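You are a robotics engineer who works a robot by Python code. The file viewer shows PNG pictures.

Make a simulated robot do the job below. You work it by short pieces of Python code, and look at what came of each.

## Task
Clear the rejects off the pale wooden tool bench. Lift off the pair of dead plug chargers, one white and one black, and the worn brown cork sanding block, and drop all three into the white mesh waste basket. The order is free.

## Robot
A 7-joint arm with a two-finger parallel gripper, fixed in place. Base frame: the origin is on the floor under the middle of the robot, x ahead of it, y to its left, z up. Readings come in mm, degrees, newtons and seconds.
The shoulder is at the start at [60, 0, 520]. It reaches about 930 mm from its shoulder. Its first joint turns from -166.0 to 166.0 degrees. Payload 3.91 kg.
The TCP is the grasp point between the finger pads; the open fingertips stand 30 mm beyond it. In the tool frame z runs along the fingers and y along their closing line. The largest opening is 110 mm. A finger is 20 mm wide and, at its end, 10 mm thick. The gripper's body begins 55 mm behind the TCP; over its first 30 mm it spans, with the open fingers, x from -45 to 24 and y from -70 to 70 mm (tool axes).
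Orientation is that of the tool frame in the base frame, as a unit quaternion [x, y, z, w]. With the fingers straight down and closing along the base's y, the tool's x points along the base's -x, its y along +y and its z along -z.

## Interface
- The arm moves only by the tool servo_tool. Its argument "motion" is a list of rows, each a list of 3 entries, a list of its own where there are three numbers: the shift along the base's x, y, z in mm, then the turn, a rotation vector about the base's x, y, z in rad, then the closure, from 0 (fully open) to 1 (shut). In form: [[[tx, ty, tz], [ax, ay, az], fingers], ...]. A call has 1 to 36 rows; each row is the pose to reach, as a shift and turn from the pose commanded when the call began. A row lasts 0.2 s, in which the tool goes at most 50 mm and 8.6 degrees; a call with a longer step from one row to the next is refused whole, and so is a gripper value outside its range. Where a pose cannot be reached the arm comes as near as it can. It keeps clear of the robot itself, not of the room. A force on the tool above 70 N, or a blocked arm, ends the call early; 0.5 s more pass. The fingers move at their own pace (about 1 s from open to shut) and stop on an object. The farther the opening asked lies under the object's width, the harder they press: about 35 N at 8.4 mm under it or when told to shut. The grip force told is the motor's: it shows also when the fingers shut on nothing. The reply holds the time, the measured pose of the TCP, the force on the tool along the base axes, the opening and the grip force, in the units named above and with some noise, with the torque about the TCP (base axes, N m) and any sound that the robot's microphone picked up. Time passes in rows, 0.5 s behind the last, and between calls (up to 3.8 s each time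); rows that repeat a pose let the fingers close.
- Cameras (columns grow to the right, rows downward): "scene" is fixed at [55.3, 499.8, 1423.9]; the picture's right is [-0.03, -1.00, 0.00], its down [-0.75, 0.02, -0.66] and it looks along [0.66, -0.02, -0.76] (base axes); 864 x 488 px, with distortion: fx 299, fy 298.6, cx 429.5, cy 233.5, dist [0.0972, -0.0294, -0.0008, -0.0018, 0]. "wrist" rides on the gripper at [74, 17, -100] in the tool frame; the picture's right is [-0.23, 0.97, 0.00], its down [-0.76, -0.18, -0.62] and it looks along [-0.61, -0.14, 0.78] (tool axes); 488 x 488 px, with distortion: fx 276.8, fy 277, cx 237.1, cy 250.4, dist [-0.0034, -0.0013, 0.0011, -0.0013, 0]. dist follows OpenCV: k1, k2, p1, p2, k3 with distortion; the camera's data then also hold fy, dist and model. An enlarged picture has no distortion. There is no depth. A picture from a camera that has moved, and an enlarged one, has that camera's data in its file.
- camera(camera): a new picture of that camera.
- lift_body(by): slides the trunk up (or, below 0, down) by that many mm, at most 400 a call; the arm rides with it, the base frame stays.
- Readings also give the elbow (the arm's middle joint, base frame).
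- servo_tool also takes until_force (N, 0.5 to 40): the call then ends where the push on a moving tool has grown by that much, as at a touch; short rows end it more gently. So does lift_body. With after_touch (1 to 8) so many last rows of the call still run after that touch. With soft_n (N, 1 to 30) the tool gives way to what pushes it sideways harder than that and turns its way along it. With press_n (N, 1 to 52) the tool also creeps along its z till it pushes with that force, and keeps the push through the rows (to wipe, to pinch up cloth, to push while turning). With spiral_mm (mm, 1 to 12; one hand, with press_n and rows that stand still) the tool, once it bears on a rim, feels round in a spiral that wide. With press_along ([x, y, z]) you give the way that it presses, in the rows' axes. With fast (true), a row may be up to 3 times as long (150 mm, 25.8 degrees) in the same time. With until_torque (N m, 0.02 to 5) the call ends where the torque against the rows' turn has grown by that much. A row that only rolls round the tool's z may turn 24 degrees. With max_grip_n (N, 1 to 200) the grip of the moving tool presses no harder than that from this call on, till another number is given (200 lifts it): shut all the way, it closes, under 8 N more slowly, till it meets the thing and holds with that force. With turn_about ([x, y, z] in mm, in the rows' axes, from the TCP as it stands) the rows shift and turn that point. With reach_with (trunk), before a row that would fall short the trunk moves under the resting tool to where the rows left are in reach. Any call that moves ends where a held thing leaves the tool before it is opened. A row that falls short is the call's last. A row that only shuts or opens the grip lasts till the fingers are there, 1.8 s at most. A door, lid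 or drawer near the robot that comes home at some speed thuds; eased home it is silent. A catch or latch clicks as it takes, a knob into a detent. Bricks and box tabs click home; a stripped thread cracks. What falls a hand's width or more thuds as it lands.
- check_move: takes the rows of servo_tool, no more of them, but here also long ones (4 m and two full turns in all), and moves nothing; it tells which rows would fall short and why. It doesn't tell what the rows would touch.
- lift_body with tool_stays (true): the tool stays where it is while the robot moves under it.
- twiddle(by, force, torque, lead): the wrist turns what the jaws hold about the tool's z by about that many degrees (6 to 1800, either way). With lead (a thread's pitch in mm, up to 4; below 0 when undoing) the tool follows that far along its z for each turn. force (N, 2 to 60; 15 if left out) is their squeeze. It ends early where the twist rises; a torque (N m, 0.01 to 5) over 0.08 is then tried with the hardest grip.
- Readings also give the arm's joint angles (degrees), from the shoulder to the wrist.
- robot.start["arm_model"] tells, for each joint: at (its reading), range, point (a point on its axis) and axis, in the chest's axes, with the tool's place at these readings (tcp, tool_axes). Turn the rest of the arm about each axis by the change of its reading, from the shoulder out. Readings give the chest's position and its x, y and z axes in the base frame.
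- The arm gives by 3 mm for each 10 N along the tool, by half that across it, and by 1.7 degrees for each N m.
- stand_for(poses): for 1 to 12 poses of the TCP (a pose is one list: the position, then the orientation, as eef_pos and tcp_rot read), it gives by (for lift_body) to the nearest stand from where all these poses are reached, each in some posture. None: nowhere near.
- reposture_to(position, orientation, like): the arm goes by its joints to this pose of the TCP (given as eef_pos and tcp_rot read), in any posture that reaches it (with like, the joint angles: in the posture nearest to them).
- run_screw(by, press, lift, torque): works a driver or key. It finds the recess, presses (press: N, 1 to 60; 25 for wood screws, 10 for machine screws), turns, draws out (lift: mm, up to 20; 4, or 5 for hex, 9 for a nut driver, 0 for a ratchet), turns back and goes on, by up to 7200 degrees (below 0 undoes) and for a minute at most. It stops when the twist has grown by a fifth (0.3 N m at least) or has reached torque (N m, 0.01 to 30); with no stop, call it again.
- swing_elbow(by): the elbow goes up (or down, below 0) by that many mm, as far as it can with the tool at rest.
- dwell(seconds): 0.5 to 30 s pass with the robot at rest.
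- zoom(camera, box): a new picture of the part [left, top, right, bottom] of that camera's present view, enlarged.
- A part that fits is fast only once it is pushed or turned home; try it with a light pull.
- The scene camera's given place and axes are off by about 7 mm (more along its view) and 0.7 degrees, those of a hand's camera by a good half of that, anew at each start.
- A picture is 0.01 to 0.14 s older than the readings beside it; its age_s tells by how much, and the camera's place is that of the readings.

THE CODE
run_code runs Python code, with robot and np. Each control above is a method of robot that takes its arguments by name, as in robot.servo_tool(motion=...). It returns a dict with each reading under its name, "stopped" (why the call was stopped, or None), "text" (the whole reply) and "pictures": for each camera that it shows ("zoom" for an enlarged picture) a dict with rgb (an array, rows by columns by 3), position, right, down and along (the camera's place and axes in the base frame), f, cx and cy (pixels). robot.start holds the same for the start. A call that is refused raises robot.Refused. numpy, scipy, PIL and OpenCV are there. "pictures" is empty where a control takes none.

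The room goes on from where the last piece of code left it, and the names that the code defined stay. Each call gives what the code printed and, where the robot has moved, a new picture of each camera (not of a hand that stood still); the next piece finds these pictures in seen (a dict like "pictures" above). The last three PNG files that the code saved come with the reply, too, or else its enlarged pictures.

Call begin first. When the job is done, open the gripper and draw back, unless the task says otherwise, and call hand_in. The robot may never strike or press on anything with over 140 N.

Request:
begin()

```text
The code runs in /workdir/runs/start0.
clock: 0.0
eef_pos: [336.7, 36.3, 831.5]
tcp_rot: [0.0, 1.0, -0.001, 0.0]
ft_force: [-0.3, 0.3, 0.8]
ft_torque: [-0.02, 0.01, 0.01]
finger_gap: 110.1
grasp_force: 0.1
joint angles: [-4.9, -11.8, 1.8, 84.0, 0.4, 107.9, 6.8]
elbow: [19.5, -5.8, 895.7]
trunk travel left (down, up): [-75.0, 115.0]
chest position: [0.4, 1.2, 519.7]
chest axes: [[1.0, 0.0, -0.0004], [0.0, 1.0, -0.0012], [0.0004, 0.0012, 1.0]]
at 0 s; pictures: scene, wrist
```

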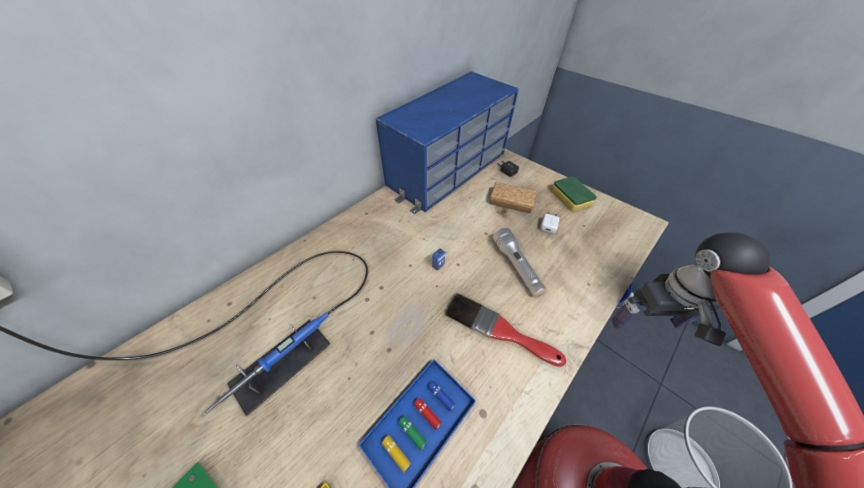

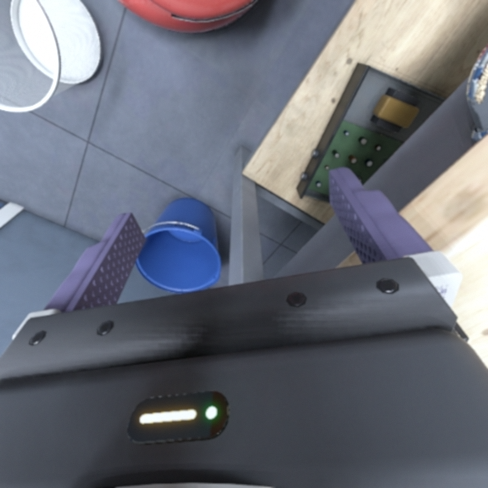

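```python
import json
print({k:v for k,v in robot.start.items() if k not in ('pictures','text')})
for c,p in robot.start['pictures'].items():
    print(c,{k:(v if k!='rgb' else v.shape) for k,v in p.items()})
r=robot.zoom(camera='scene',box=[470,140,620,260])
r2=robot.zoom(camera='scene',box=[600,330,864,488])
r3=robot.zoom(camera='scene',box=[380,180,680,400])
```

```text
{'stopped': None, 'clock': 0.0, 'eef_pos': [336.7, 36.3, 831.5], 'tcp_rot': [0.0, 1.0, -0.001, 0.0], 'ft_force': [-0.3, 0.3, 0.8], 'ft_torque': [-0.02, 0.01, 0.01], 'finger_gap': 110.1, 'grasp_force': 0.1, 'joint angles': [-4.9, -11.8, 1.8, 84.0, 0.4, 107.9, 6.8], 'elbow': [19.5, -5.8, 895.7], 'trunk travel left (down, up)': [-75.0, 115.0], 'chest position': [0.4, 1.2, 519.7], 'chest axes': [[1.0, 0.0, -0.0004], [0.0, 1.0, -0.0012], [0.0004, 0.0012, 1.0]], 'arm_model': {'at': [-4.86, -11.84, 1.84, 83.96, 0.4, 107.87, 6.78], 'range': [[-164.0, 164.0], [-84.0, 118.0], [-147.0, 147.0], [2.0, 147.0], [-164.0, 164.0], [-115.0, 115.0], [-172.0, 172.0]], 'point': [[59.9, -0.4, -167.3], [59.8, -0.6, 0.2], [36.8, -2.7, 110.2], [20.1, -3.2, 374.5], [113.0, 8.0, 444.6], [335.0, 34.4, 516.9], [335.1, 34.4, 446.9]], 'axis': [[0.0004, 0.0012, -1.0], [-0.0848, 0.9964, 0.0011], [-0.2048, -0.0185, 0.9786], [-0.116, 0.9932, -0.0054], [0.945, 0.112, 0.3074], [-0.1181, 0.993, 0.0011], [0.0004, 0.0012, -1.0]], 'slides': [False, False, False, False, False, False, False], 'tcp': [335.1, 34.6, 311.9], 'tool_axes': [[-1.0, 0.0, -0.0004], [0.0, 1.0, 0.0012], [0.0004, 0.0012, -1.0]]}}
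scene {'position': array([  55.3,  499.8, 1423.9]), 'right': array([-0.0275, -0.9996,  0.    ]), 'down': array([-0.7548,  0.0208, -0.6557]), 'along': array([ 0.6554, -0.018 , -0.755 ]), 'f': 299.0, 'cx': 429.5, 'cy': 233.5, 'fy': 298.6, 'dist': array([ 0.0972, -0.0294, -0.0008, -0.0018,  0.    ]), 'model': 'radial', 'age_s': 0.03, 'rgb': (488, 864, 3)}
wrist {'position': array([260.8,  53.5, 931.9]), 'right': array([ 0.2281,  0.9736, -0.0028]), 'down': array([ 0.7614, -0.1765,  0.6238]), 'along': array([ 0.6067, -0.1444, -0.7816]), 'f': 276.8, 'cx': 237.1, 'cy': 250.4, 'fy': 277.0, 'dist': array([-0.0034, -0.0013,  0.0011, -0.0013,  0.    ]), 'model': 'radial', 'age_s': 0.044, 'rgb': (488, 488, 3)}
at 0 s; pictures: 002_zoom.png, 003_zoom.png, 004_zoom.png
```

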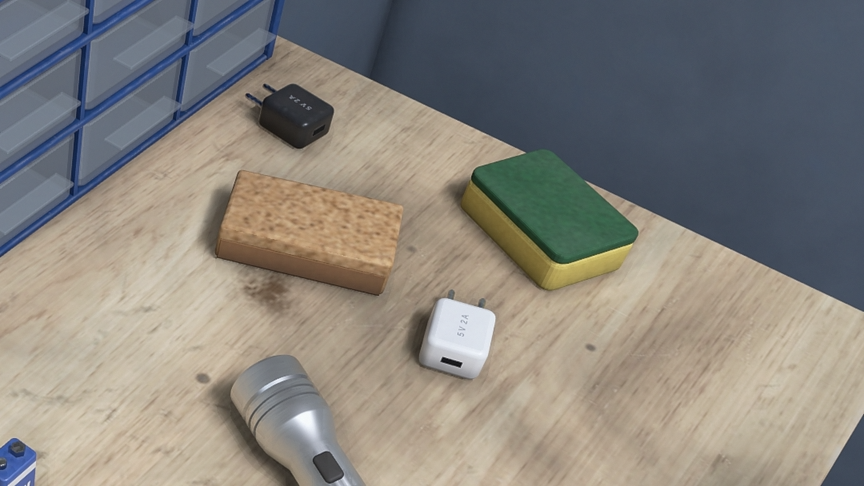

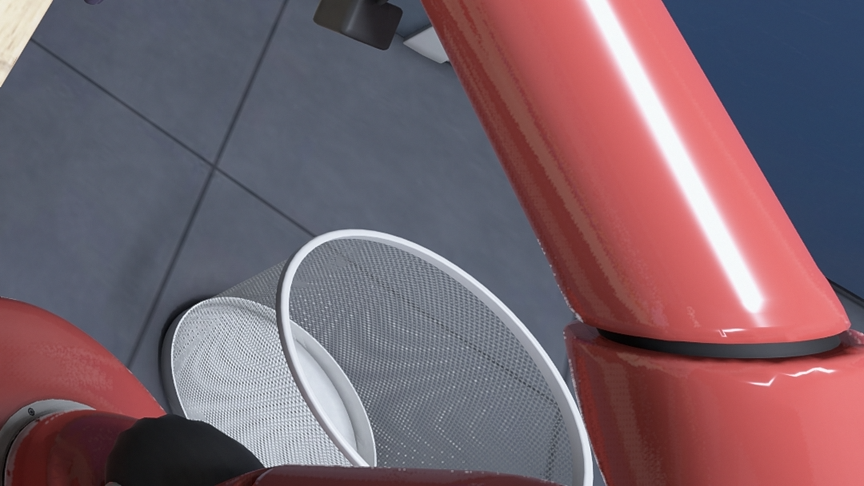

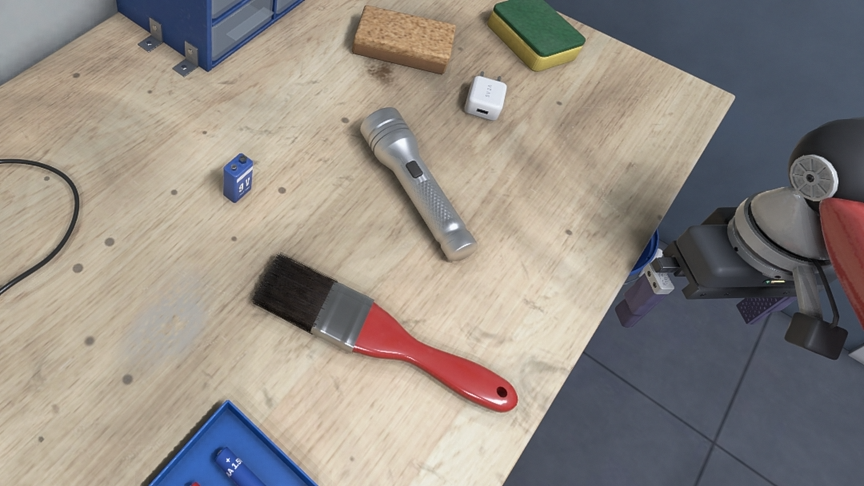

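```python
import cv2
from scipy.spatial.transform import Rotation as R
from PIL import Image
np.set_printoptions(precision=1,suppress=True)
def ray(p,u,v):
    K=np.array([[p['f'],0,p['cx']],[0,p.get('fy',p['f']),p['cy']],[0,0,1.]])
    d=np.array(p.get('dist',np.zeros(5)),float) if p.get('dist',None) is not None else np.zeros(5)
    x,y=cv2.undistortPointsIter(np.array([[[u,v]]],float),K,d,None,None,(3,100,1e-9))[0,0]
    w=x*np.array(p['right'])+y*np.array(p['down'])+np.array(p['along'])
    return np.array(p['position'],float),w/np.linalg.norm(w)
def onz(p,u,v,z):
    o,w=ray(p,u,v); return o+w*(z-o[2])/w[2]
def proj(p,X):
    X=np.atleast_2d(np.array(X,float))-p['position']
    c=np.stack([X@p['right'],X@p['down'],X@p['along']],1)
    K=np.array([[p['f'],0,p['cx']],[0,p.get('fy',p['f']),p['cy']],[0,0,1.]])
    d=np.array(p['dist'],float) if p.get('dist',None) is not None else np.zeros(5)
    return cv2.projectPoints(c,np.zeros(3),np.zeros(3),K,d)[0][:,0]
def tri(rs):
    A=np.zeros((3,3));b=np.zeros(3)
    for o,w in rs:
        M=np.eye(3)-np.outer(w,w);A+=M;b+=M@o
    X=np.linalg.solve(A,b)
    return X,[round(float(np.linalg.norm(np.cross(X-o,w))),1) for o,w in rs]
S0=robot.start['pictures']['scene'];W0=robot.start['pictures']['wrist']
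for z in (700,750,800,850):
    print(z,[ (n,onz(S0,*uv,z)) for n,uv in dict(black=(509,167),cork=(513,195),white=(550,222),corner=(668,222),edge=(520,480),back=(508,149)).items()])
# basket
print(tri([ray(S0,680,459),ray(W0,58,38)]))
for z in (0,250,300,350,400):
    print(z,[onz(S0,*uv,z) for uv in [(686,425),(705,407),(750,423),(785,470)]],[onz(W0,*uv,z) for uv in [(58,60),(20,109),(37,0)]])
print(r['pictures']['zoom'].keys())
```

```text
700 [('black', array([1021. ,  160.9,  700. ])), ('cork', array([858. , 178.7, 700. ])), ('white', array([722.6,  86.8, 700. ])), ('corner', array([ 710.6, -275.8,  700. ])), ('edge', array([ 86.3, 334.2, 700. ])), ('back', array([1142.6,  141.4,  700. ]))]
750 [('black', array([954.3, 184.3, 750. ])), ('cork', array([802.6, 200.8, 750. ])), ('white', array([676.5, 115.3, 750. ])), ('corner', array([ 665.4, -222.3,  750. ])), ('edge', array([ 84.2, 345.6, 750. ])), ('back', array([1067.5,  166.2,  750. ]))]
800 [('black', array([887.6, 207.7, 800. ])), ('cork', array([747.1, 223. , 800. ])), ('white', array([630.4, 143.8, 800. ])), ('corner', array([ 620.1, -168.7,  800. ])), ('edge', array([ 82., 357., 800.])), ('back', array([992.4, 190.9, 800. ]))]
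850 [('black', array([820.9, 231.1, 850. ])), ('cork', array([691.7, 245.2, 850. ])), ('white', array([584.3, 172.4, 850. ])), ('corner', array([ 574.8, -115.1,  850. ])), ('edge', array([ 79.9, 368.5, 850. ])), ('back', array([917.3, 215.7, 850. ]))]
(array([ 168.8, -404.7,   27.7]), [0.6, 0.6])
0 [array([ 275.5, -506. ,    0. ]), array([ 336. , -616.7,    0. ]), array([ 280.4, -753.5,    0. ]), array([ 133. , -777.4,    0. ])] [array([ 208.9, -449.6,    0. ]), array([ 292.1, -640.5,    0. ]), array([  85.7, -423.8,    0. ])]
250 [array([ 236.8, -329.4,  250. ]), array([ 286.7, -420.7,  250. ]), array([ 240.9, -533.4,  250. ]), array([ 119.4, -553.2,  250. ])] [array([ 222.9, -314.6,  250. ]), array([ 283.7, -454.3,  250. ]), array([ 132.7, -295.7,  250. ])]
300 [array([ 229.1, -294.1,  300. ]), array([ 276.8, -381.4,  300. ]), array([ 233. , -489.4,  300. ]), array([ 116.7, -508.3,  300. ])] [array([ 225.6, -287.7,  300. ]), array([ 282. , -417.1,  300. ]), array([ 142.1, -270.1,  300. ])]
350 [array([ 221.3, -258.8,  350. ]), array([ 267. , -342.2,  350. ]), array([ 225. , -445.4,  350. ]), array([ 113.9, -463.5,  350. ])] [array([ 228.4, -260.7,  350. ]), array([ 280.3, -379.8,  350. ]), array([ 151.5, -244.5,  350. ])]
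400 [array([ 213.6, -223.5,  400. ]), array([ 257.1, -303. ,  400. ]), array([ 217.1, -401.4,  400. ]), array([ 111.2, -418.6,  400. ])] [array([ 231.2, -233.7,  400. ]), array([ 278.6, -342.6,  400. ]), array([ 160.9, -218.9,  400. ])]
dict_keys(['position', 'right', 'down', 'along', 'f', 'cx', 'cy', 'age_s', 'rgb'])
at 0 s; pictures: none, as the robot has not moved
```

```python
for z in (700,750,780,800,820,850):
    print(z,[onz(S0,*uv,z) for uv in [(668,222),(606,326),(520,480)]],[onz(W0,*uv,z) for uv in [(400,213),(487,137)]])
state={}
def show(r):
    print({k:r[k] for k in ('stopped','clock','eef_pos','tcp_rot','ft_force','finger_gap','grasp_force','joint angles','elbow','trunk travel left (down, up)') if k in r})
    t=r['text']
    for l in t.split('\n'):
        if not any(l.startswith(k) for k in ('clock','eef_pos','tcp_rot','ft_','finger_gap','grasp_force','joint angles','elbow','trunk','chest')): print('   >',l)
    state['r']=r
r=robot.servo_tool(motion=[[[0,0,30*i],[0,0,0],0] for i in range(1,7)])
show(r)
```

```text
700 [array([ 710.6, -275.8,  700. ]), array([369.4,  55.9, 700. ]), array([ 86.3, 334.2, 700. ])] [array([431.3, 175. , 700. ]), array([371.9, 235. , 700. ])]
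750 [array([ 665.4, -222.3,  750. ]), array([347.7,  86.5, 750. ]), array([ 84.2, 345.6, 750. ])] [array([394.5, 148.8, 750. ]), array([348. , 195.9, 750. ])]
780 [array([ 638.2, -190.1,  780. ]), array([334.7, 104.9, 780. ]), array([ 82.9, 352.5, 780. ])] [array([372.5, 133.1, 780. ]), array([333.6, 172.4, 780. ])]
800 [array([ 620.1, -168.7,  800. ]), array([326. , 117.2, 800. ]), array([ 82., 357., 800.])] [array([357.8, 122.6, 800. ]), array([324. , 156.8, 800. ])]
820 [array([ 602. , -147.3,  820. ]), array([317.4, 129.5, 820. ]), array([ 81.2, 361.6, 820. ])] [array([343.1, 112.1, 820. ]), array([314.4, 141.1, 820. ])]
850 [array([ 574.8, -115.1,  850. ]), array([304.3, 147.8, 850. ]), array([ 79.9, 368.5, 850. ])] [array([321. ,  96.4, 850. ]), array([300.1, 117.6, 850. ])]
{'stopped': None, 'clock': 1.6, 'eef_pos': [334.7, 35.8, 874.2], 'tcp_rot': [0.0, 1.0, -0.002, 0.003], 'ft_force': [0.0, 0.3, -0.4], 'finger_gap': 110.1, 'grasp_force': 0.0, 'joint angles': [-4.8, -8.9, 1.9, 73.3, 0.1, 115.2, 6.7], 'elbow': [39.4, -3.6, 898.4], 'trunk travel left (down, up)': [-75.0, 115.0]}
   > out of reach, approached as far as the arm can: row 2 (row 2: joint 6 at its end (1 is at the shoulder); short by 17.0 mm and 0.0 degrees)
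   > joints allow a turn about the tool's z of: [170.0, -180.0]
at 2 s; pictures: scene, wrist
```

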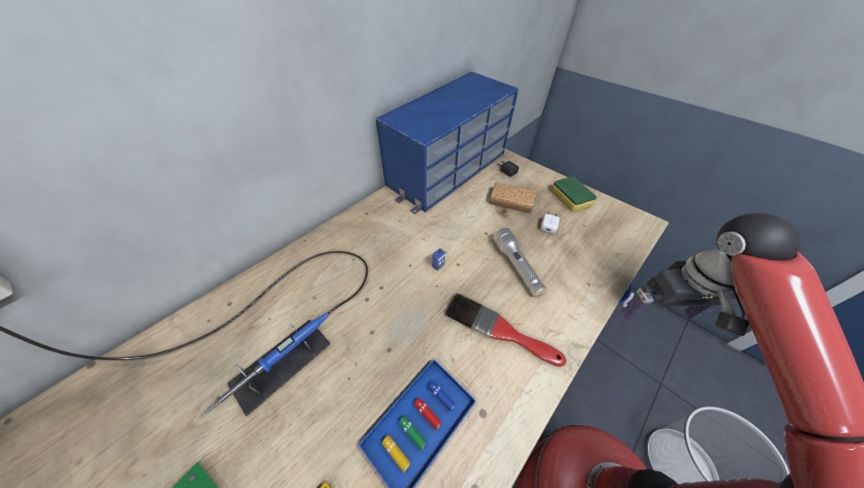

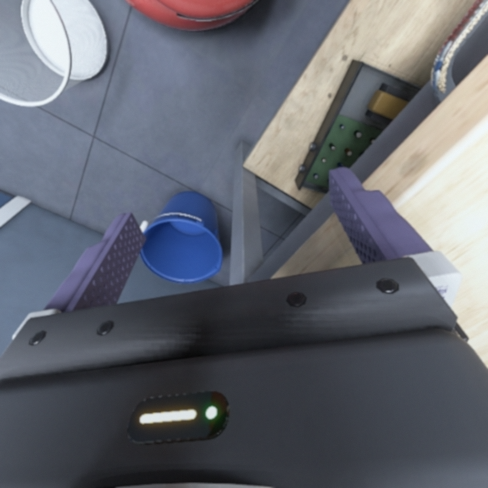

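```python
W1=seen['wrist']
r=robot.lift_body(by=115)
show(r)
```

```text
{'stopped': None, 'clock': 3.5, 'eef_pos': [334.5, 36.9, 988.7], 'tcp_rot': [0.0, 1.0, -0.002, 0.003], 'ft_force': [-0.2, -0.2, 0.3], 'finger_gap': 110.1, 'grasp_force': 0.1, 'joint angles': [-7.2, -8.7, 0.1, 72.8, -0.2, 115.5, 7.1], 'elbow': [40.4, -2.5, 1006.1], 'trunk travel left (down, up)': [-190.0, 0.0]}
at 4 s; pictures: scene, wrist
```

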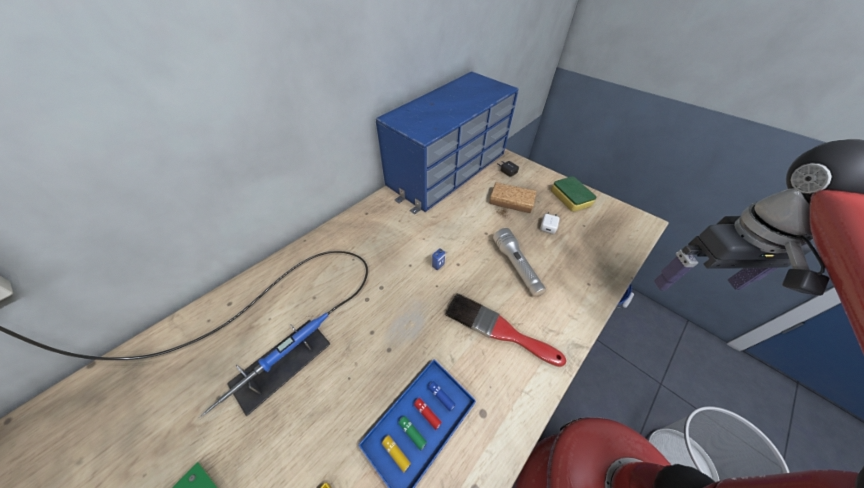

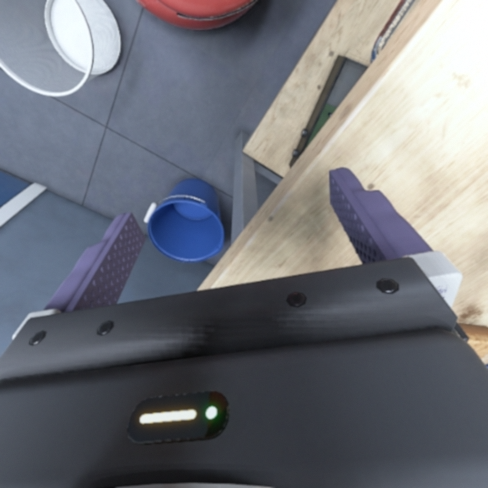

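```python
W2=seen['wrist']
for z in (820,840,860,880):
    print(z,[onz(S0,*uv,z) for uv in [(668,222),(606,326),(520,480)]],[onz(W2,*uv,z) for uv in [(441,0),(210,288)]])
Q0=R.from_quat([0,1,0,0])
def cur():
    r=state['r'];return np.array(r['eef_pos'],float),R.from_quat(r['tcp_rot'])
def rows_to(P,Rt=None,g=0,step=40,astep=7,hold=0,frm=None):
    p0,r0=frm if frm else cur()
    d=np.array(P,float)-p0
    rv=(Rt*r0.inv()).as_rotvec() if Rt is not None else np.zeros(3)
    n=int(max(1,np.ceil(np.linalg.norm(d)/step),np.ceil(np.degrees(np.linalg.norm(rv))/astep)))
    rows=[[(d*i/n).tolist(),(rv*i/n).tolist(),g] for i in range(1,n+1)]
    return rows+[rows[-1]]*hold
def go(P,Rt=None,g=0,step=40,astep=7,hold=0,**kw):
    r=robot.servo_tool(motion=rows_to(P,Rt,g,step,astep,hold),**kw);show(r);return r
print(robot.check_move(motion=rows_to([520,120,990],Q0))['text'])
```

```text
820 [array([ 602. , -147.3,  820. ]), array([317.4, 129.5, 820. ]), array([ 81.2, 361.6, 820. ])] [array([277.4, 199.2, 820. ]), array([527.6, -49.2, 820. ])]
840 [array([ 583.9, -125.8,  840. ]), array([308.7, 141.7, 840. ]), array([ 80.3, 366.2, 840. ])] [array([276.1, 188.2, 840. ]), array([507.6, -41.6, 840. ])]
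860 [array([ 565.8, -104.4,  860. ]), array([300., 154., 860.]), array([ 79.5, 370.8, 860. ])] [array([274.9, 177.2, 860. ]), array([487.6, -34. , 860. ])]
880 [array([547.7, -83. , 880. ]), array([291.3, 166.2, 880. ]), array([ 78.6, 375.4, 880. ])] [array([273.6, 166.2, 880. ]), array([467.7, -26.4, 880. ])]
would fall short: row 3, 4, 5, 6 (row 3: joint 6 at its end (1 is at the shoulder); short by 36.0 mm and 0.0 degrees; no clear posture reaches the last pose from here; it does with the tool turned by [21.0, -21.0, 0.0] degrees about the base axes; with reach_with the robot looks for a place from which the rows are in reach)
at 4 s; pictures: scene, wrist
```

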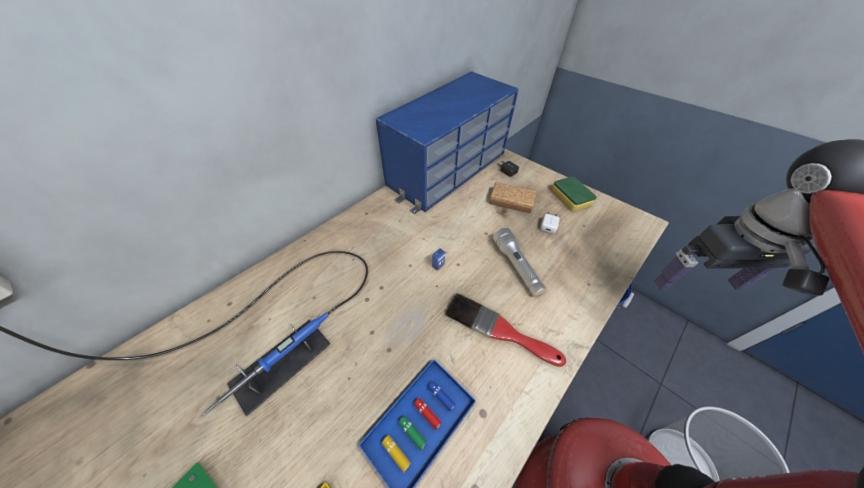

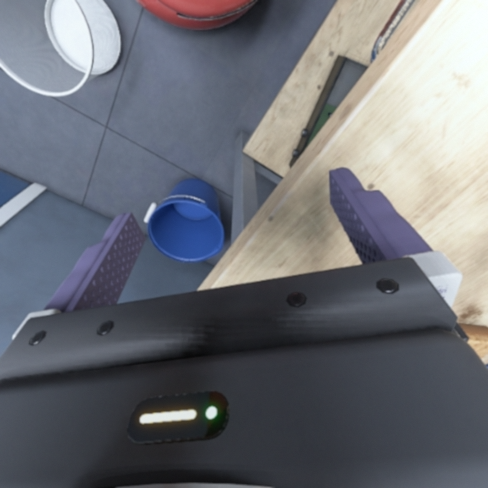

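```python
AM=robot.start['arm_model']
at=np.array(AM['at']);PT=np.array(AM['point']);AX=np.array(AM['axis']);AX/=np.linalg.norm(AX,axis=1)[:,None];RG=np.array(AM['range'])
def fk(q,chest=None,full=False):
    if chest is None: chest=np.array(state['r']['chest position'])
    Rm=np.eye(3);t=np.zeros(3);pts=[]
    for i in range(7):
        pts.append(Rm@PT[i]+t+chest)
        Ri=R.from_rotvec(AX[i]*np.radians(q[i]-at[i])).as_matrix()
        t=Rm@(PT[i]-Ri@PT[i])+t;Rm=Rm@Ri
    P=Rm@np.array(AM['tcp'])+t+chest;T=Rm@np.array(AM['tool_axes']).T
    return (P,T,np.array(pts)) if full else (P,T)
print(fk(state['r']['joint angles'],full=True),state['r']['chest position'],state['r']['chest axes'])
za=robot.zoom(camera='scene',box=[480,150,540,184])['pictures']['zoom']
zb=robot.zoom(camera='scene',box=[478,176,558,221])['pictures']['zoom']
zc=robot.zoom(camera='scene',box=[520,205,580,239])['pictures']['zoom']
```

```text
(array([333.8,  34.3, 987.6]), array([[-1., -0.,  0.],
       [-0.,  1., -0.],
       [-0., -0., -1.]]), array([[  59.5,    0.4,  463.9],
       [  59.4,    0.2,  631.4],
       [  42.5,   -2.1,  742.5],
       [  40.4,   -2.6, 1007.3],
       [ 122.6,    7.8, 1089.8],
       [ 332.2,   34.7, 1192.6],
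       [ 332.8,   34.5, 1122.6]])) [-0.4, 0.8, 631.2] [[1.0, 0.0, -0.0005], [0.0, 1.0, -0.0012], [0.0005, 0.0012, 1.0]]
at 4 s; pictures: 011_zoom.png, 012_zoom.png, 013_zoom.png
```

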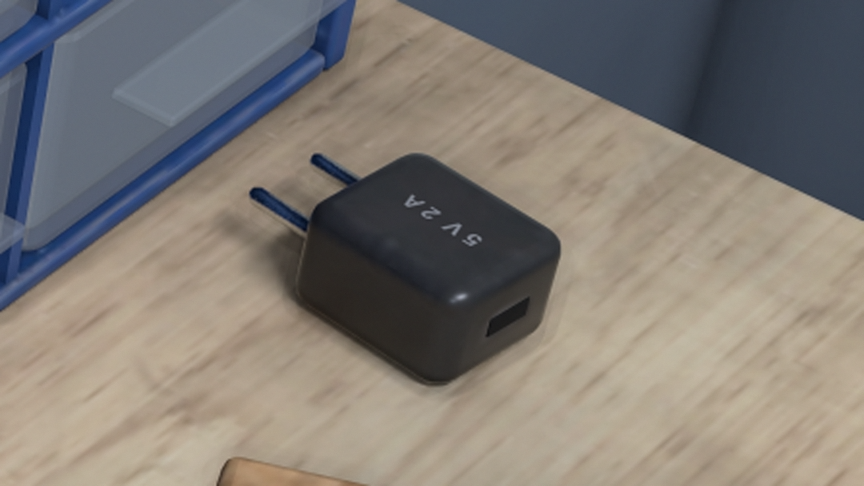

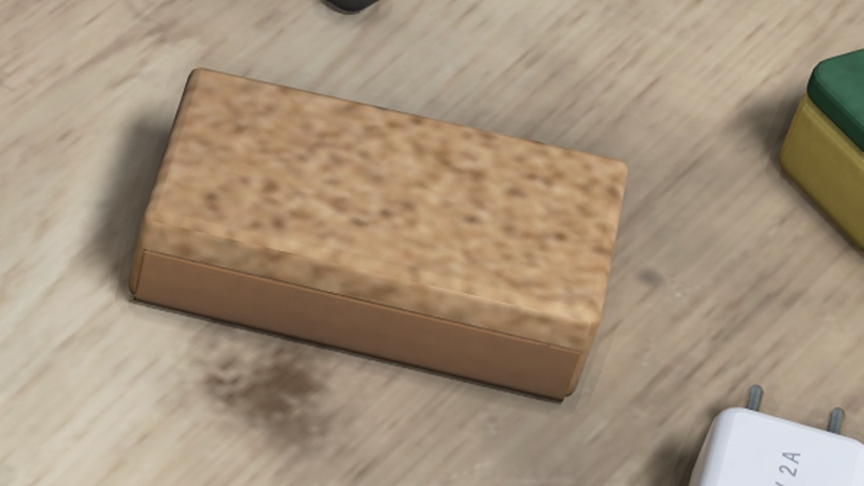

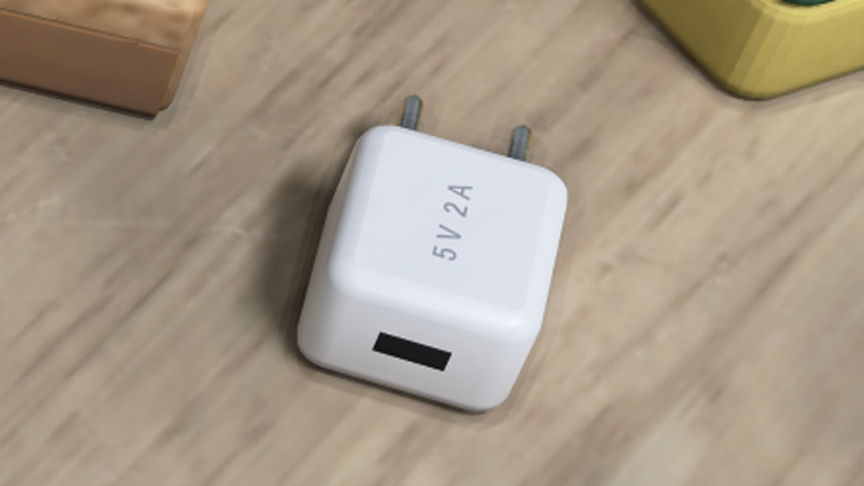

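```python
ZT=855
def poly(p,uvs,z):
    P=np.array([onz(p,*uv,z) for uv in uvs]);
    E=np.roll(P,-1,0)-P
    print(P,'c',P.mean(0),'len',np.linalg.norm(E,axis=1),'ang',np.degrees(np.arctan2(E[:,1],E[:,0])))
    return P
print('black');poly(za,[(414,148),(568,236),(458,310),(303,212)],ZT+25); print(onz(za,432,390,ZT),onz(za,288,295,ZT),onz(za,256,193,ZT+12),onz(za,316,159,ZT+12))
print('cork');poly(zb,[(194,66),(630,162),(601,318),(146,214)],ZT+28);print(onz(zb,128,298,ZT),onz(zb,572,402,ZT))
print('white');poly(zc,[(364,119),(577,170),(535,335),(320,278)],ZT+25);print(onz(zc,292,360,ZT),onz(zc,505,420,ZT))
z1=r_=None
print('cab',[onz(S0,*uv,ZT) for uv in [(425,211),(504,156),(385,187)]])
for h in (1000,1030,1050): print(h,[onz(S0,*uv,h) for uv in [(426,146),(518,89),(377,119)]])
print('sponge',[onz(S0,*uv,ZT+30) for uv in [(553,183),(574,175),(598,196),(577,205)]])
print('torch',[onz(S0,*uv,ZT+18) for uv in [(503,233),(538,292)]],'batt',onz(S0,439,267,ZT),'brush',[onz(S0,*uv,ZT+8) for uv in [(452,305),(563,362)]])
def tool(az,tilt,roll=0):
    # fingers point to azimuth az, tilt from the vertical; roll 0: camera below/behind
    return R.from_euler('z',az,degrees=True)*R.from_euler('y',-tilt,degrees=True)*Q0*R.from_euler('z',roll,degrees=True)
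print(tool(0,30).as_matrix().round(2).tolist())
```

```text
black
[[813.6 239.8 880. ]
 [782.2 213.9 880. ]
 [758.1 241.9 880. ]
 [791.9 267.5 880. ]] c [786.4 240.8 880. ] len [40.7 36.9 42.4 35.2] ang [-140.5  130.7   37.2  -51.9]
[763.7 241.1 855. ] [796.6 265.4 855. ] [816.5 270.9 867. ] [828.3 255.7 867. ]
cork
[[710.2 297.5 883. ]
 [669.6 194.1 883. ]
 [613.5 215.7 883. ]
 [653.6 319.2 883. ]] c [661.7 256.6 883. ] len [111.1  60.2 111.   60.6] ang [-111.4  158.9   68.8  -21. ]
[653.  319.6 855. ] [612.9 215.8 855. ]
white
[[587.1 193.4 880. ]
 [573.6 159.5 880. ]
 [535.2 178.7 880. ]
 [549.2 211.6 880. ]] c [561.3 185.8 880. ] len [36.5 42.9 35.8 42. ] ang [-111.8  153.5   66.9  -25.7]
[552.5 208.6 855. ] [537.6 175.2 855. ]
cab [array([629.9, 496.1, 855. ]), array([871.9, 238.2, 855. ]), array([731.2, 610.1, 855. ])]
1000 [array([ 712.3,  490.3, 1000. ]), array([1008.5,  199. , 1000. ]), array([ 843.7,  622. , 1000. ])]
1030 [array([ 665.8,  491. , 1030. ]), array([ 941. ,  220.3, 1030. ]), array([ 787.9,  613.4, 1030. ])]
1050 [array([ 634.8,  491.5, 1050. ]), array([ 896. ,  234.5, 1050. ]), array([ 750.7,  607.6, 1050. ])]
sponge [array([697.4, 142.8, 885. ]), array([729. ,  75.9, 885. ]), array([640.2,  44.6, 885. ]), array([608.8, 108.6, 885. ])]
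torch [array([530.2, 307.9, 873. ]), array([367.4, 267.3, 873. ])] batt [446.6 467.2 855. ] brush [array([346.8, 445.6, 863. ]), array([233.8, 258.1, 863. ])]
[[-0.87, 0.0, 0.5], [0.0, 1.0, 0.0], [-0.5, 0.0, -0.87]]
at 4 s; pictures: none, as the robot has not moved
```

```python
from scipy.optimize import minimize
CH=np.array([-0.4,0.8,633.0])
NB=np.array([0.700,0.714]); DB=np.dot(NB,[303,152])
print([np.dot(NB,onz(S0,*uv,ZT)[:2]) for uv in [(668,222),(606,326),(520,480)]],DB)
def benchdist(P):
    P=np.atleast_2d(P);a=DB-P[:,:2]@NB;h=P[:,2]-ZT
    return np.where((a>0)&(h>0),np.hypot(a,h),np.maximum(a,h))
def links(q,chest=CH):
    P,T,pts=fk(q,chest,True)
    sh=pts[1];u=pts[2]-sh;u/=np.linalg.norm(u)
    f=pts[5]-pts[4];f/=np.linalg.norm(f)
    s=np.linspace(0,1,12)[:,None]
    up=sh+s*u*330;fo=pts[4]+s*(pts[5]-pts[4])
    return dict(upper=benchdist(up).min(),elbow=benchdist(pts[3]).min(),fore=benchdist(fo).min())
def ik(P,Rt,q0,chest=CH,margin=3):
    Tm=Rt.as_matrix()
    def con(q):
        p,T=fk(q,chest);return np.r_[(p-P)/100,R.from_matrix(T@Tm.T).as_rotvec()]
    def cost(q):
        l=links(q,chest);v=np.array(list(l.values()))
        return np.log(np.exp(-v/15).sum())*15/100
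    s=minimize(lambda x:cost(x*57.3),np.array(q0)/57.3,constraints=[dict(type='eq',fun=lambda x:con(x*57.3))],bounds=[((a+margin)/57.3,(b-margin)/57.3) for a,b in RG],method='SLSQP',options=dict(maxiter=80))
    q=s.x*57.3
    return q,np.abs(con(q)).max()<2e-3,{k:round(v) for k,v in links(q,chest).items()}
import time;t0=time.time()
for name,P,az,tl in [('white',[570,182,888],-24,(20,30,40)),('cork',[656,243,888],68.7,(35,45,55)),('black',[775,232,885],38,(50,55,60,65,70))]:
    for t in tl:
        for roll,q0 in [(0,[-10,30,0,50,0,60,0]),(180,[-10,30,0,50,0,60,160]),(180,[-10,30,0,50,0,60,-160])]:
            print(name,t,roll,*ik(np.array(P),tool(az,t,roll),q0))
print(time.time()-t0)
```

```text
[np.float64(320.8551204884018), np.float64(319.27117967659575), np.float64(319.6837621812456)] 320.628
white 20 0 [ -9.1  21.3  26.2  58.2 -25.9  90.8  53.8] True {'upper': 200, 'elbow': 177, 'fore': 179}
white 20 180 [ -61.3   72.  -130.3   75.3   81.3  112.   169. ] False {'upper': -23, 'elbow': -64, 'fore': -2}
white 20 180 [  -9.1   21.3   26.2   58.3  -25.9   90.8 -126.2] True {'upper': 200, 'elbow': 177, 'fore': 179}
white 30 0 [-12.5  16.1  22.   67.6 -31.2  80.9  57.3] True {'upper': 220, 'elbow': 202, 'fore': 186}
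white 30 180 [ -58.1   69.  -139.3   93.6   90.   102.2  169. ] False {'upper': -22, 'elbow': -58, 'fore': 30}
white 30 180 [ -12.5   16.1   22.    67.6  -31.1   80.9 -122.7] True {'upper': 220, 'elbow': 202, 'fore': 186}
white 40 0 [-23.   11.7  10.2  76.1 -36.7  71.5  62. ] True {'upper': 233, 'elbow': 221, 'fore': 183}
white 40 180 [ -53.7   81.5 -137.7   81.9   90.   107.3  169. ] False {'upper': -44, 'elbow': -87, 'fore': -54}
white 40 180 [ -23.    11.7   10.2   76.1  -36.7   71.5 -118. ] True {'upper': 233, 'elbow': 221, 'fore': 183}
cork 35 0 [ -2.3  38.6  32.9  35.2   3.8  84.7 -43.8] True {'upper': 134, 'elbow': 92, 'fore': 122}
cork 35 180 [ -2.2  38.6  32.8  35.3   3.9  84.7 136.2] True {'upper': 135, 'elbow': 93, 'fore': 122}
cork 35 180 [  18.6   43.3  125.4   72.   -90.    74.7 -169. ] False {'upper': 182, 'elbow': 161, 'fore': 171}
cork 45 0 [  3.5  32.   30.3  50.6  18.5  71.  -51.6] True {'upper': 174, 'elbow': 140, 'fore': 138}
cork 45 180 [  3.5  32.   30.2  50.7  18.5  70.9 128.4] True {'upper': 175, 'elbow': 140, 'fore': 138}
cork 45 180 [  19.4   39.9  124.    81.7  -90.    62.6 -169. ] False {'upper': 192, 'elbow': 174, 'fore': 177}
cork 55 0 [  1.9  27.   18.8  61.4  39.5  63.2 -65. ] True {'upper': 192, 'elbow': 164, 'fore': 141}
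cork 55 180 [  1.9  26.9  18.8  61.5  39.6  63.2 115. ] True {'upper': 192, 'elbow': 165, 'fore': 141}
cork 55 180 [  17.7   56.8  119.3   95.9  -90.    57.1 -169. ] False {'upper': 155, 'elbow': 113, 'fore': 66}
black 50 0 [ -2.6  47.8  42.7  26.8 -18.5  62.7 -17.2] True {'upper': 100, 'elbow': 46, 'fore': 78}
black 50 180 [ -2.6  47.7  42.4  26.9 -18.2  62.6 162.8] True {'upper': 100, 'elbow': 46, 'fore': 79}
black 50 180 [  10.9   64.2  111.2   46.7  -90.    74.6 -169. ] False {'upper': 115, 'elbow': 66, 'fore': 16}
black 55 0 [ -0.5  41.2  32.   40.3  -2.8  50.  -21.8] True {'upper': 128, 'elbow': 83, 'fore': 97}
black 55 180 [ -0.5  41.1  32.   40.4  -2.8  49.9 158.2] True {'upper': 129, 'elbow': 83, 'fore': 97}
black 55 180 [  13.7   66.1  109.6   49.9  -90.    68.7 -169. ] False {'upper': 125, 'elbow': 76, 'fore': 1}
black 60 0 [ -0.6  37.   25.3  48.9   9.9  40.7 -28.9] True {'upper': 145, 'elbow': 105, 'fore': 106}
black 60 180 [ -0.6  37.   25.2  49.    9.9  40.6 151. ] True {'upper': 145, 'elbow': 105, 'fore': 106}
black 60 180 [  16.3   66.2  109.5   54.3  -90.    61.7 -169. ] False {'upper': 137, 'elbow': 88, 'fore': 1}
black 65 0 [ -1.4  34.2  20.1  55.6  23.4  33.2 -38.8] True {'upper': 155, 'elbow': 119, 'fore': 109}
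black 65 180 [ -1.4  34.2  20.1  55.6  23.5  33.2 141.1] True {'upper': 155, 'elbow': 119, 'fore': 109}
black 65 180 [  18.7   66.5  109.9   57.8  -90.    54.8 -169. ] False {'upper': 148, 'elbow': 100, 'fore': 6}
black 70 0 [  9.5  35.8  39.6  61.1  11.   24.  -35.3] True {'upper': 175, 'elbow': 137, 'fore': 100}
black 70 180 [  9.6  35.8  39.8  61.1  10.8  24.  144.8] True {'upper': 175, 'elbow': 137, 'fore': 100}
black 70 180 [  21.7   63.4  102.8   61.1  -82.5   43.8 -169. ] True {'upper': 165, 'elbow': 117, 'fore': 16}
3.3185768127441406
at 4 s; pictures: none, as the robot has not moved
```

```python
rows=rows_to([500,150,1000],tool(0,30,0),step=25,astep=5)
c=robot.check_move(motion=rows);print(c['text'])
if 'fall short' not in c['text'] or 'would fall short' not in c['text']:
    r=go([500,150,1000],tool(0,30,0),step=25,astep=5)
    print(links(r['joint angles'],np.array(r['chest position'])))
```

```text
every row is in reach
{'stopped': None, 'clock': 5.9, 'eef_pos': [504.3, 147.2, 1000.1], 'tcp_rot': [0.0, 0.966, 0.002, 0.257], 'ft_force': [0.1, 0.3, -0.1], 'finger_gap': 110.1, 'grasp_force': 0.1, 'joint angles': [-14.5, 5.1, 9.6, 60.5, -12.2, 86.6, 21.7], 'elbow': [127.0, 25.8, 999.7], 'trunk travel left (down, up)': [-190.0, 0.0]}
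   > joints allow a turn about the tool's z of: [150.0, -190.0]
{'upper': np.float64(260.77701862670557), 'elbow': np.float64(259.91307955690615), 'fore': np.float64(263.50334158644)}
at 6 s; pictures: scene, wrist
```

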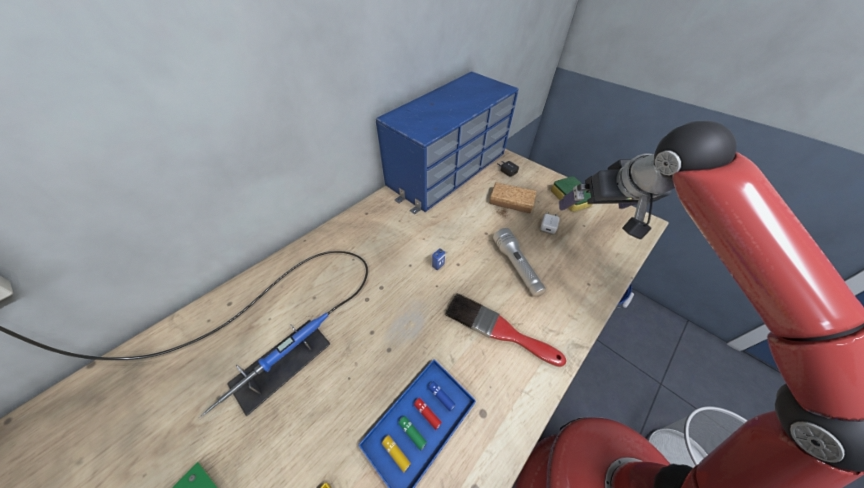

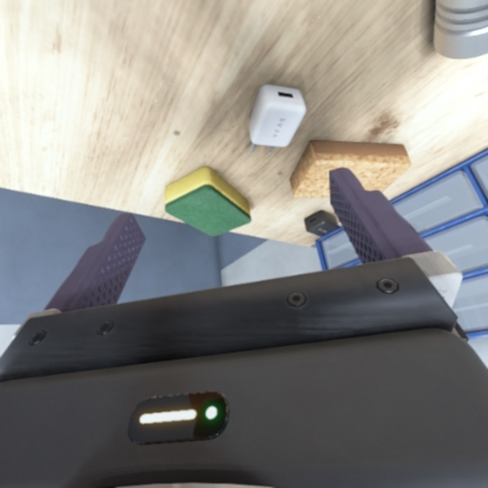

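```python
W3=seen['wrist']
w3a=robot.zoom(camera='wrist',box=[160,70,330,240])['pictures']['zoom']
w3b=robot.zoom(camera='wrist',box=[280,110,420,250])['pictures']['zoom']
z1=robot.zoom(camera='scene',box=[470,140,620,260])['pictures']['zoom']
print(w3a['rgb'].shape)
```

```text
(488, 488, 3)
at 6 s; pictures: 017_zoom.png, 018_zoom.png, 019_zoom.png
```

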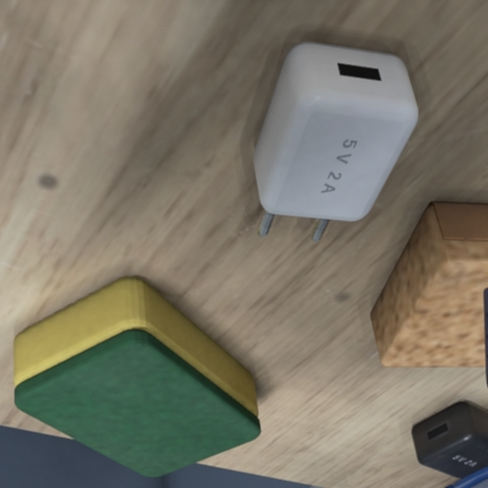

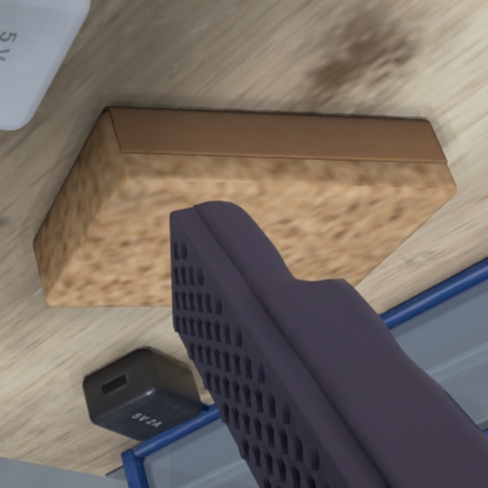

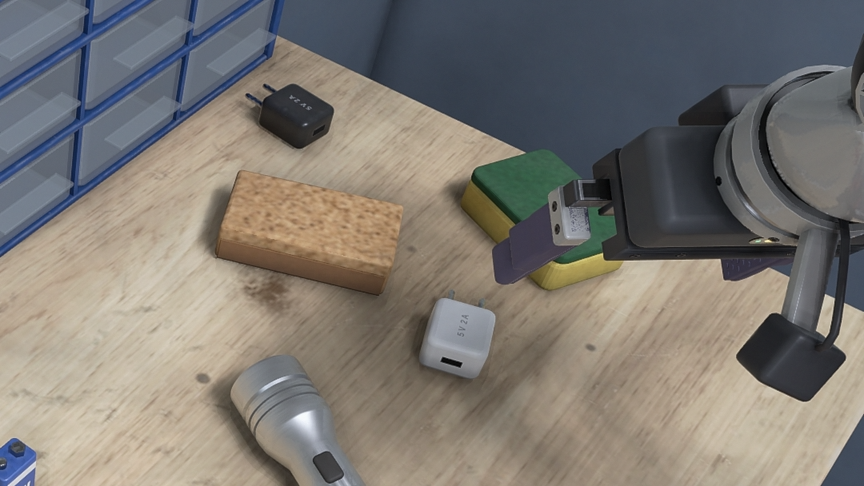

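```python
for n,a,b in [('knot1',(z1,591,347),(w3a,47,181)),('knot2',(z1,411,248),(w3a,342,297)),('wusb',(zc,412,351),(w3a,359,72)),('w5',(zc,444,252),(w3a,349,145)),('wA',(zc,459,190),(w3a,328,188)),('busb',(za,508,317),(w3b,114,385)),('cork_bl',(zb,563,400),(w3b,108,107)),('cork_br',(zb,133,300),(w3b,429,120)),('corkfar',(zb,628,163),(w3b,48,304))]:
    print(n,*tri([ray(*a),ray(*b)]))
# roll by -180 total about tool z in two parts
p0,r0=cur()
Rm=tool(-12,30,-90)
print(robot.check_move(motion=rows_to([520,170,1000],Rm))['text'])
r=go([520,170,1000],Rm)
W4=r['pictures'].get('wrist')
```

```text
knot1 [562.5  97.7 859.5] [1.7, 1.7]
knot2 [659.9 183.8 854.5] [1.0, 1.0]
wusb [547.1 192.2 865.9] [1.9, 1.9]
w5 [558.5 186.8 878.5] [1.8, 1.8]
wA [572.6 180.1 878.8] [1.5, 1.5]
busb [772.6 225.4 867.9] [1.0, 1.0]
cork_bl [615.  217.4 855.9] [1.6, 1.6]
cork_br [654.2 317.8 855.4] [1.6, 1.6]
corkfar [669.3 194.6 883.9] [0.8, 0.8]
every row is in reach
{'stopped': None, 'clock': 8.8, 'eef_pos': [518.0, 171.1, 998.9], 'tcp_rot': [-0.609, 0.75, -0.199, 0.165], 'ft_force': [0.0, -0.6, -0.1], 'finger_gap': 110.1, 'grasp_force': 0.2, 'joint angles': [-16.0, 11.0, 16.5, 53.7, -23.1, 92.2, -52.3], 'elbow': [160.1, 41.8, 990.0], 'trunk travel left (down, up)': [-190.0, 0.0]}
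   > joints allow a turn about the tool's z of: [230.0, -120.0]
at 9 s; pictures: scene, wrist
```

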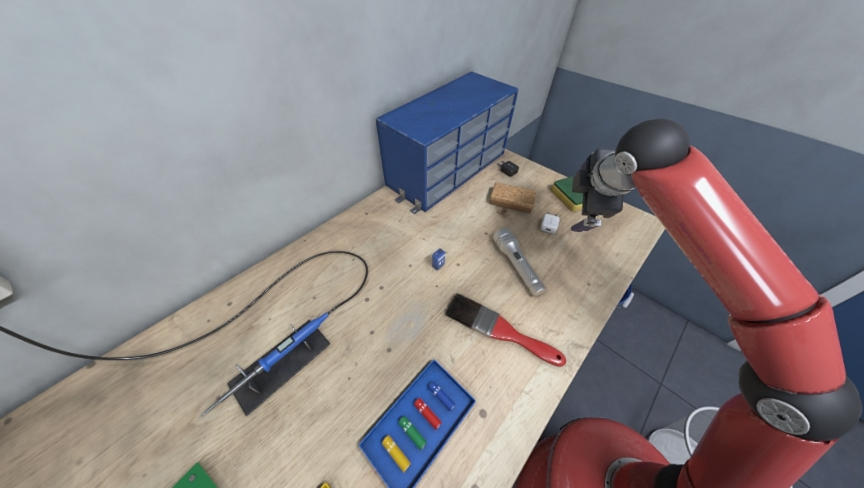

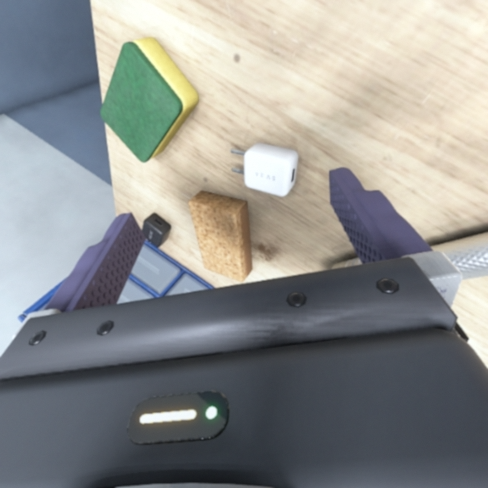

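```python
W4=seen['wrist']
w4=robot.zoom(camera='wrist',box=[210,120,320,230])['pictures']['zoom']
Rw=tool(-24.5,30,-180)
zw=Rw.as_matrix()[:,2]
Pw=np.array([552.5,190,890])
print(robot.check_move(motion=rows_to(Pw-zw*90,Rw))['text'])
r=go(Pw-zw*90,Rw,g=0.3,hold=1)
w5=robot.zoom(camera='wrist',box=[130,20,330,220])['pictures']['zoom']
```

```text
every row is in reach
{'stopped': None, 'clock': 12.0, 'eef_pos': [510.0, 208.1, 967.6], 'tcp_rot': [0.944, -0.204, 0.255, 0.056], 'ft_force': [-0.2, 0.3, -0.7], 'finger_gap': 77.1, 'grasp_force': 0.1, 'joint angles': [-18.1, 14.3, 24.7, 55.8, -33.5, 96.1, -122.2], 'elbow': [175.6, 52.8, 988.1], 'trunk travel left (down, up)': [-190.0, 0.0]}
   > joints allow a turn about the tool's z of: [300.0, -50.0]
at 12 s; pictures: scene, wrist, 023_zoom.png, 026_zoom.png
```

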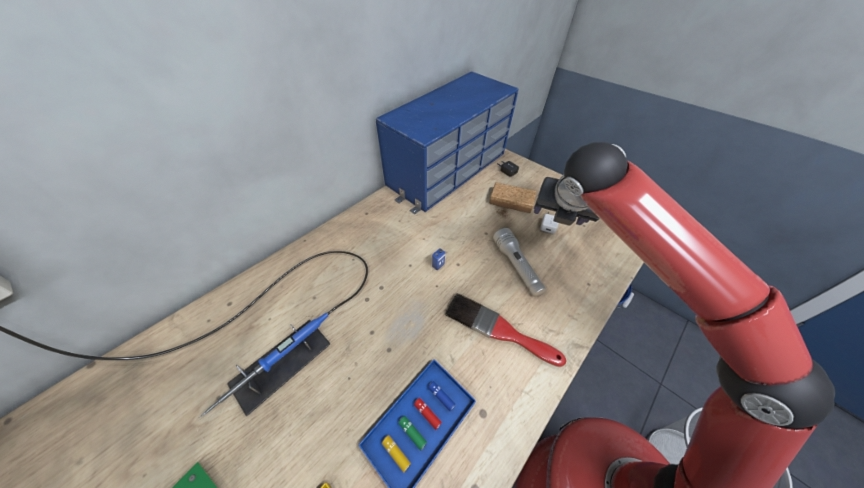

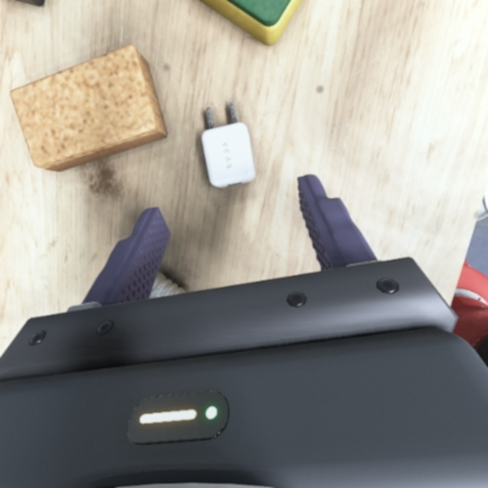

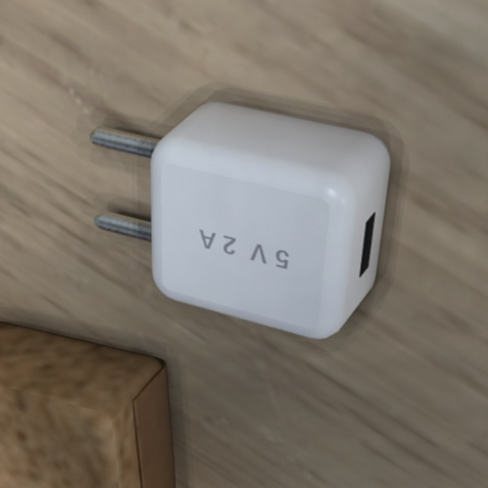

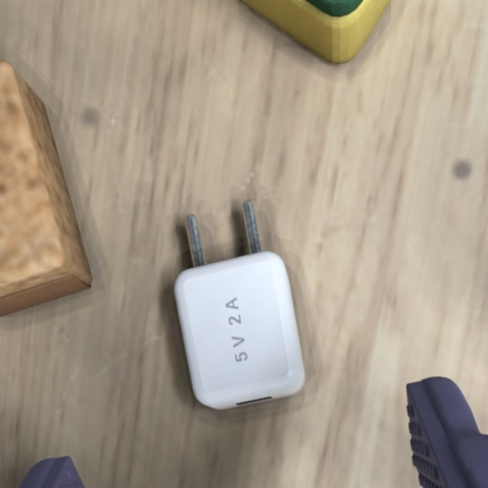

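```python
W5=seen['wrist']
for n,*a in [('w5',(w5,241,357),(w4,281,260),(w3a,349,145)),('wA',(w5,232,304),(w4,207,239),(w3a,328,188)),('knot1',(w5,462,169),(w3a,47,181),(W4,237,58)),('knot2',(w5,91,117),(w3a,342,297))]:
    print(n,*tri([ray(*b) for b in a]))
poly(w5,[(174,271),(281,249),(306,389),(198,407)],876)
poly(W5,[(11,91),(133,43),(162,131),(34,166)],884)
print(links(r['joint angles'],np.array(r['chest position'])))
```

```text
w5 [556.4 190.2 884.2] [4.7, 1.9, 4.1]
wA [570.5 183.5 883.6] [4.6, 2.0, 4.0]
knot1 [565.  101.6 859.7] [4.6, 4.3, 2.0]
knot2 [649.3 186.6 862.8] [3.9, 3.9]
[[589.9 196.6 876. ]
 [574.7 166.5 876. ]
 [536.5 184.3 876. ]
 [552.4 215.1 876. ]] c [563.4 190.6 876. ] len [33.7 42.1 34.7 41.8] ang [-116.7  155.1   62.8  -26.3]
[[701.1 296.9 884. ]
 [664.5 199.9 884. ]
 [604.8 219.9 884. ]
 [648.4 319.4 884. ]] c [654.7 259.  884. ] len [103.6  62.9 108.6  57.4] ang [-110.7  161.5   66.4  -23.2]
{'upper': np.float64(221.7118980702083), 'elbow': np.float64(206.64741062127996), 'fore': np.float64(219.23299410497538)}
at 12 s; pictures: none, as the robot has not moved
```

```python
Pw=np.array([553.5,191.5,890]);Rw=tool(-25,30,-180)
r=go(Pw-zw*30,Rw,g=0.3,step=15,hold=1)
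r=go(Pw,Rw,g=0.3,step=5,until_force=5)
```

```text
{'stopped': None, 'clock': 13.8, 'eef_pos': [540.6, 197.4, 917.0], 'tcp_rot': [0.943, -0.209, 0.252, 0.054], 'ft_force': [-1.3, 0.8, -0.2], 'finger_gap': 77.1, 'grasp_force': 0.2, 'joint angles': [-14.6, 14.1, 23.5, 64.9, -31.6, 86.7, -120.7], 'elbow': [178.0, 43.1, 987.0], 'trunk travel left (down, up)': [-190.0, 0.0]}
   > joints allow a turn about the tool's z of: [300.0, -50.0]
{'stopped': "stopped in row 7: the force on the tool changed by as much as was asked; the commanded pose now lies on the row's line, as far along as the tool got", 'clock': 16.1, 'eef_pos': [551.9, 192.9, 890.6], 'tcp_rot': [0.943, -0.209, 0.252, 0.055], 'ft_force': [-0.1, -0.7, -0.1], 'finger_gap': 77.1, 'grasp_force': 0.1, 'joint angles': [-13.2, 14.1, 23.0, 69.4, -31.2, 82.1, -120.0], 'elbow': [176.1, 43.0, 986.3], 'trunk travel left (down, up)': [-187.0, 3.0]}
   > joints allow a turn about the tool's z of: [300.0, -50.0]
   > stopped in row 7: the force on the tool changed by as much as was asked; the commanded pose now lies on the row's line, as far along as the tool got
at 16 s; pictures: scene, wrist
```

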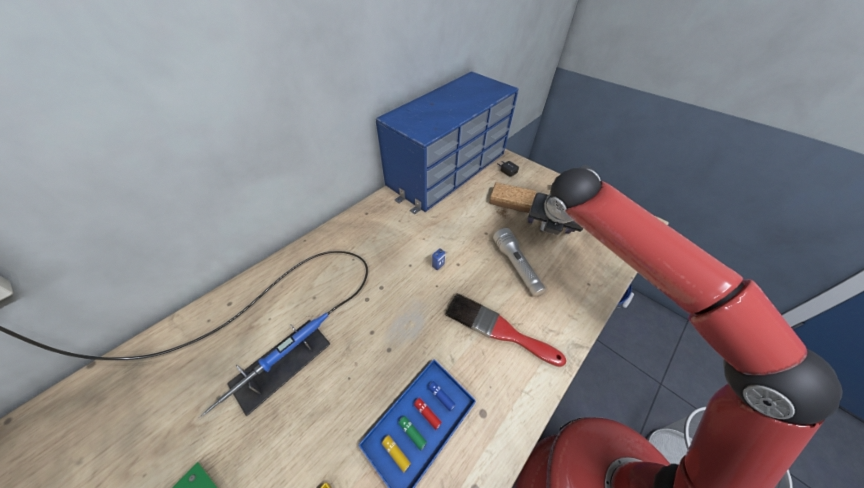

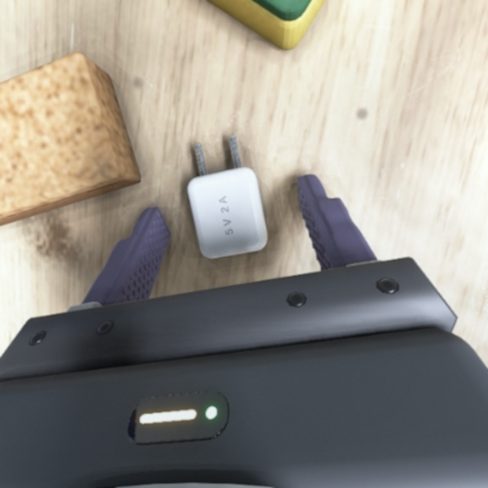

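```python
ZT=859
r=robot.servo_tool(motion=[[[0,0,2],[0,0,0],0.3],[[0,0,2],[0,0,0],1],[[0,0,2],[0,0,0],1],[[0,0,2],[0,0,0],1]],max_grip_n=25);show(r)
p,_=cur()
r=go(p+[-15,5,80],None,g=1,step=15,hold=2)
```

```text
{'stopped': None, 'clock': 18.2, 'eef_pos': [552.4, 192.1, 893.7], 'tcp_rot': [0.943, -0.209, 0.253, 0.058], 'ft_force': [0.8, -0.2, 3.0], 'finger_gap': 35.0, 'grasp_force': 22.1, 'joint angles': [-13.5, 14.4, 23.0, 68.6, -31.6, 82.8, -120.1], 'elbow': [179.1, 42.6, 986.3], 'trunk travel left (down, up)': [-187.0, 3.0]}
   > mean force: [0.21, 0.22, 1.62]
   > joints allow a turn about the tool's z of: [300.0, -50.0]
{'stopped': None, 'clock': 20.1, 'eef_pos': [537.6, 196.8, 973.1], 'tcp_rot': [0.943, -0.209, 0.253, 0.058], 'ft_force': [-0.4, -0.9, -0.2], 'finger_gap': 35.0, 'grasp_force': 22.1, 'joint angles': [-18.0, 18.6, 23.5, 48.5, -34.6, 98.2, -125.4], 'elbow': [199.9, 64.4, 976.0], 'trunk travel left (down, up)': [-187.0, 3.0]}
   > mean force: [-0.02, -0.18, -0.04]
   > joints allow a turn about the tool's z of: [300.0, -50.0]
at 20 s; pictures: scene, wrist
```

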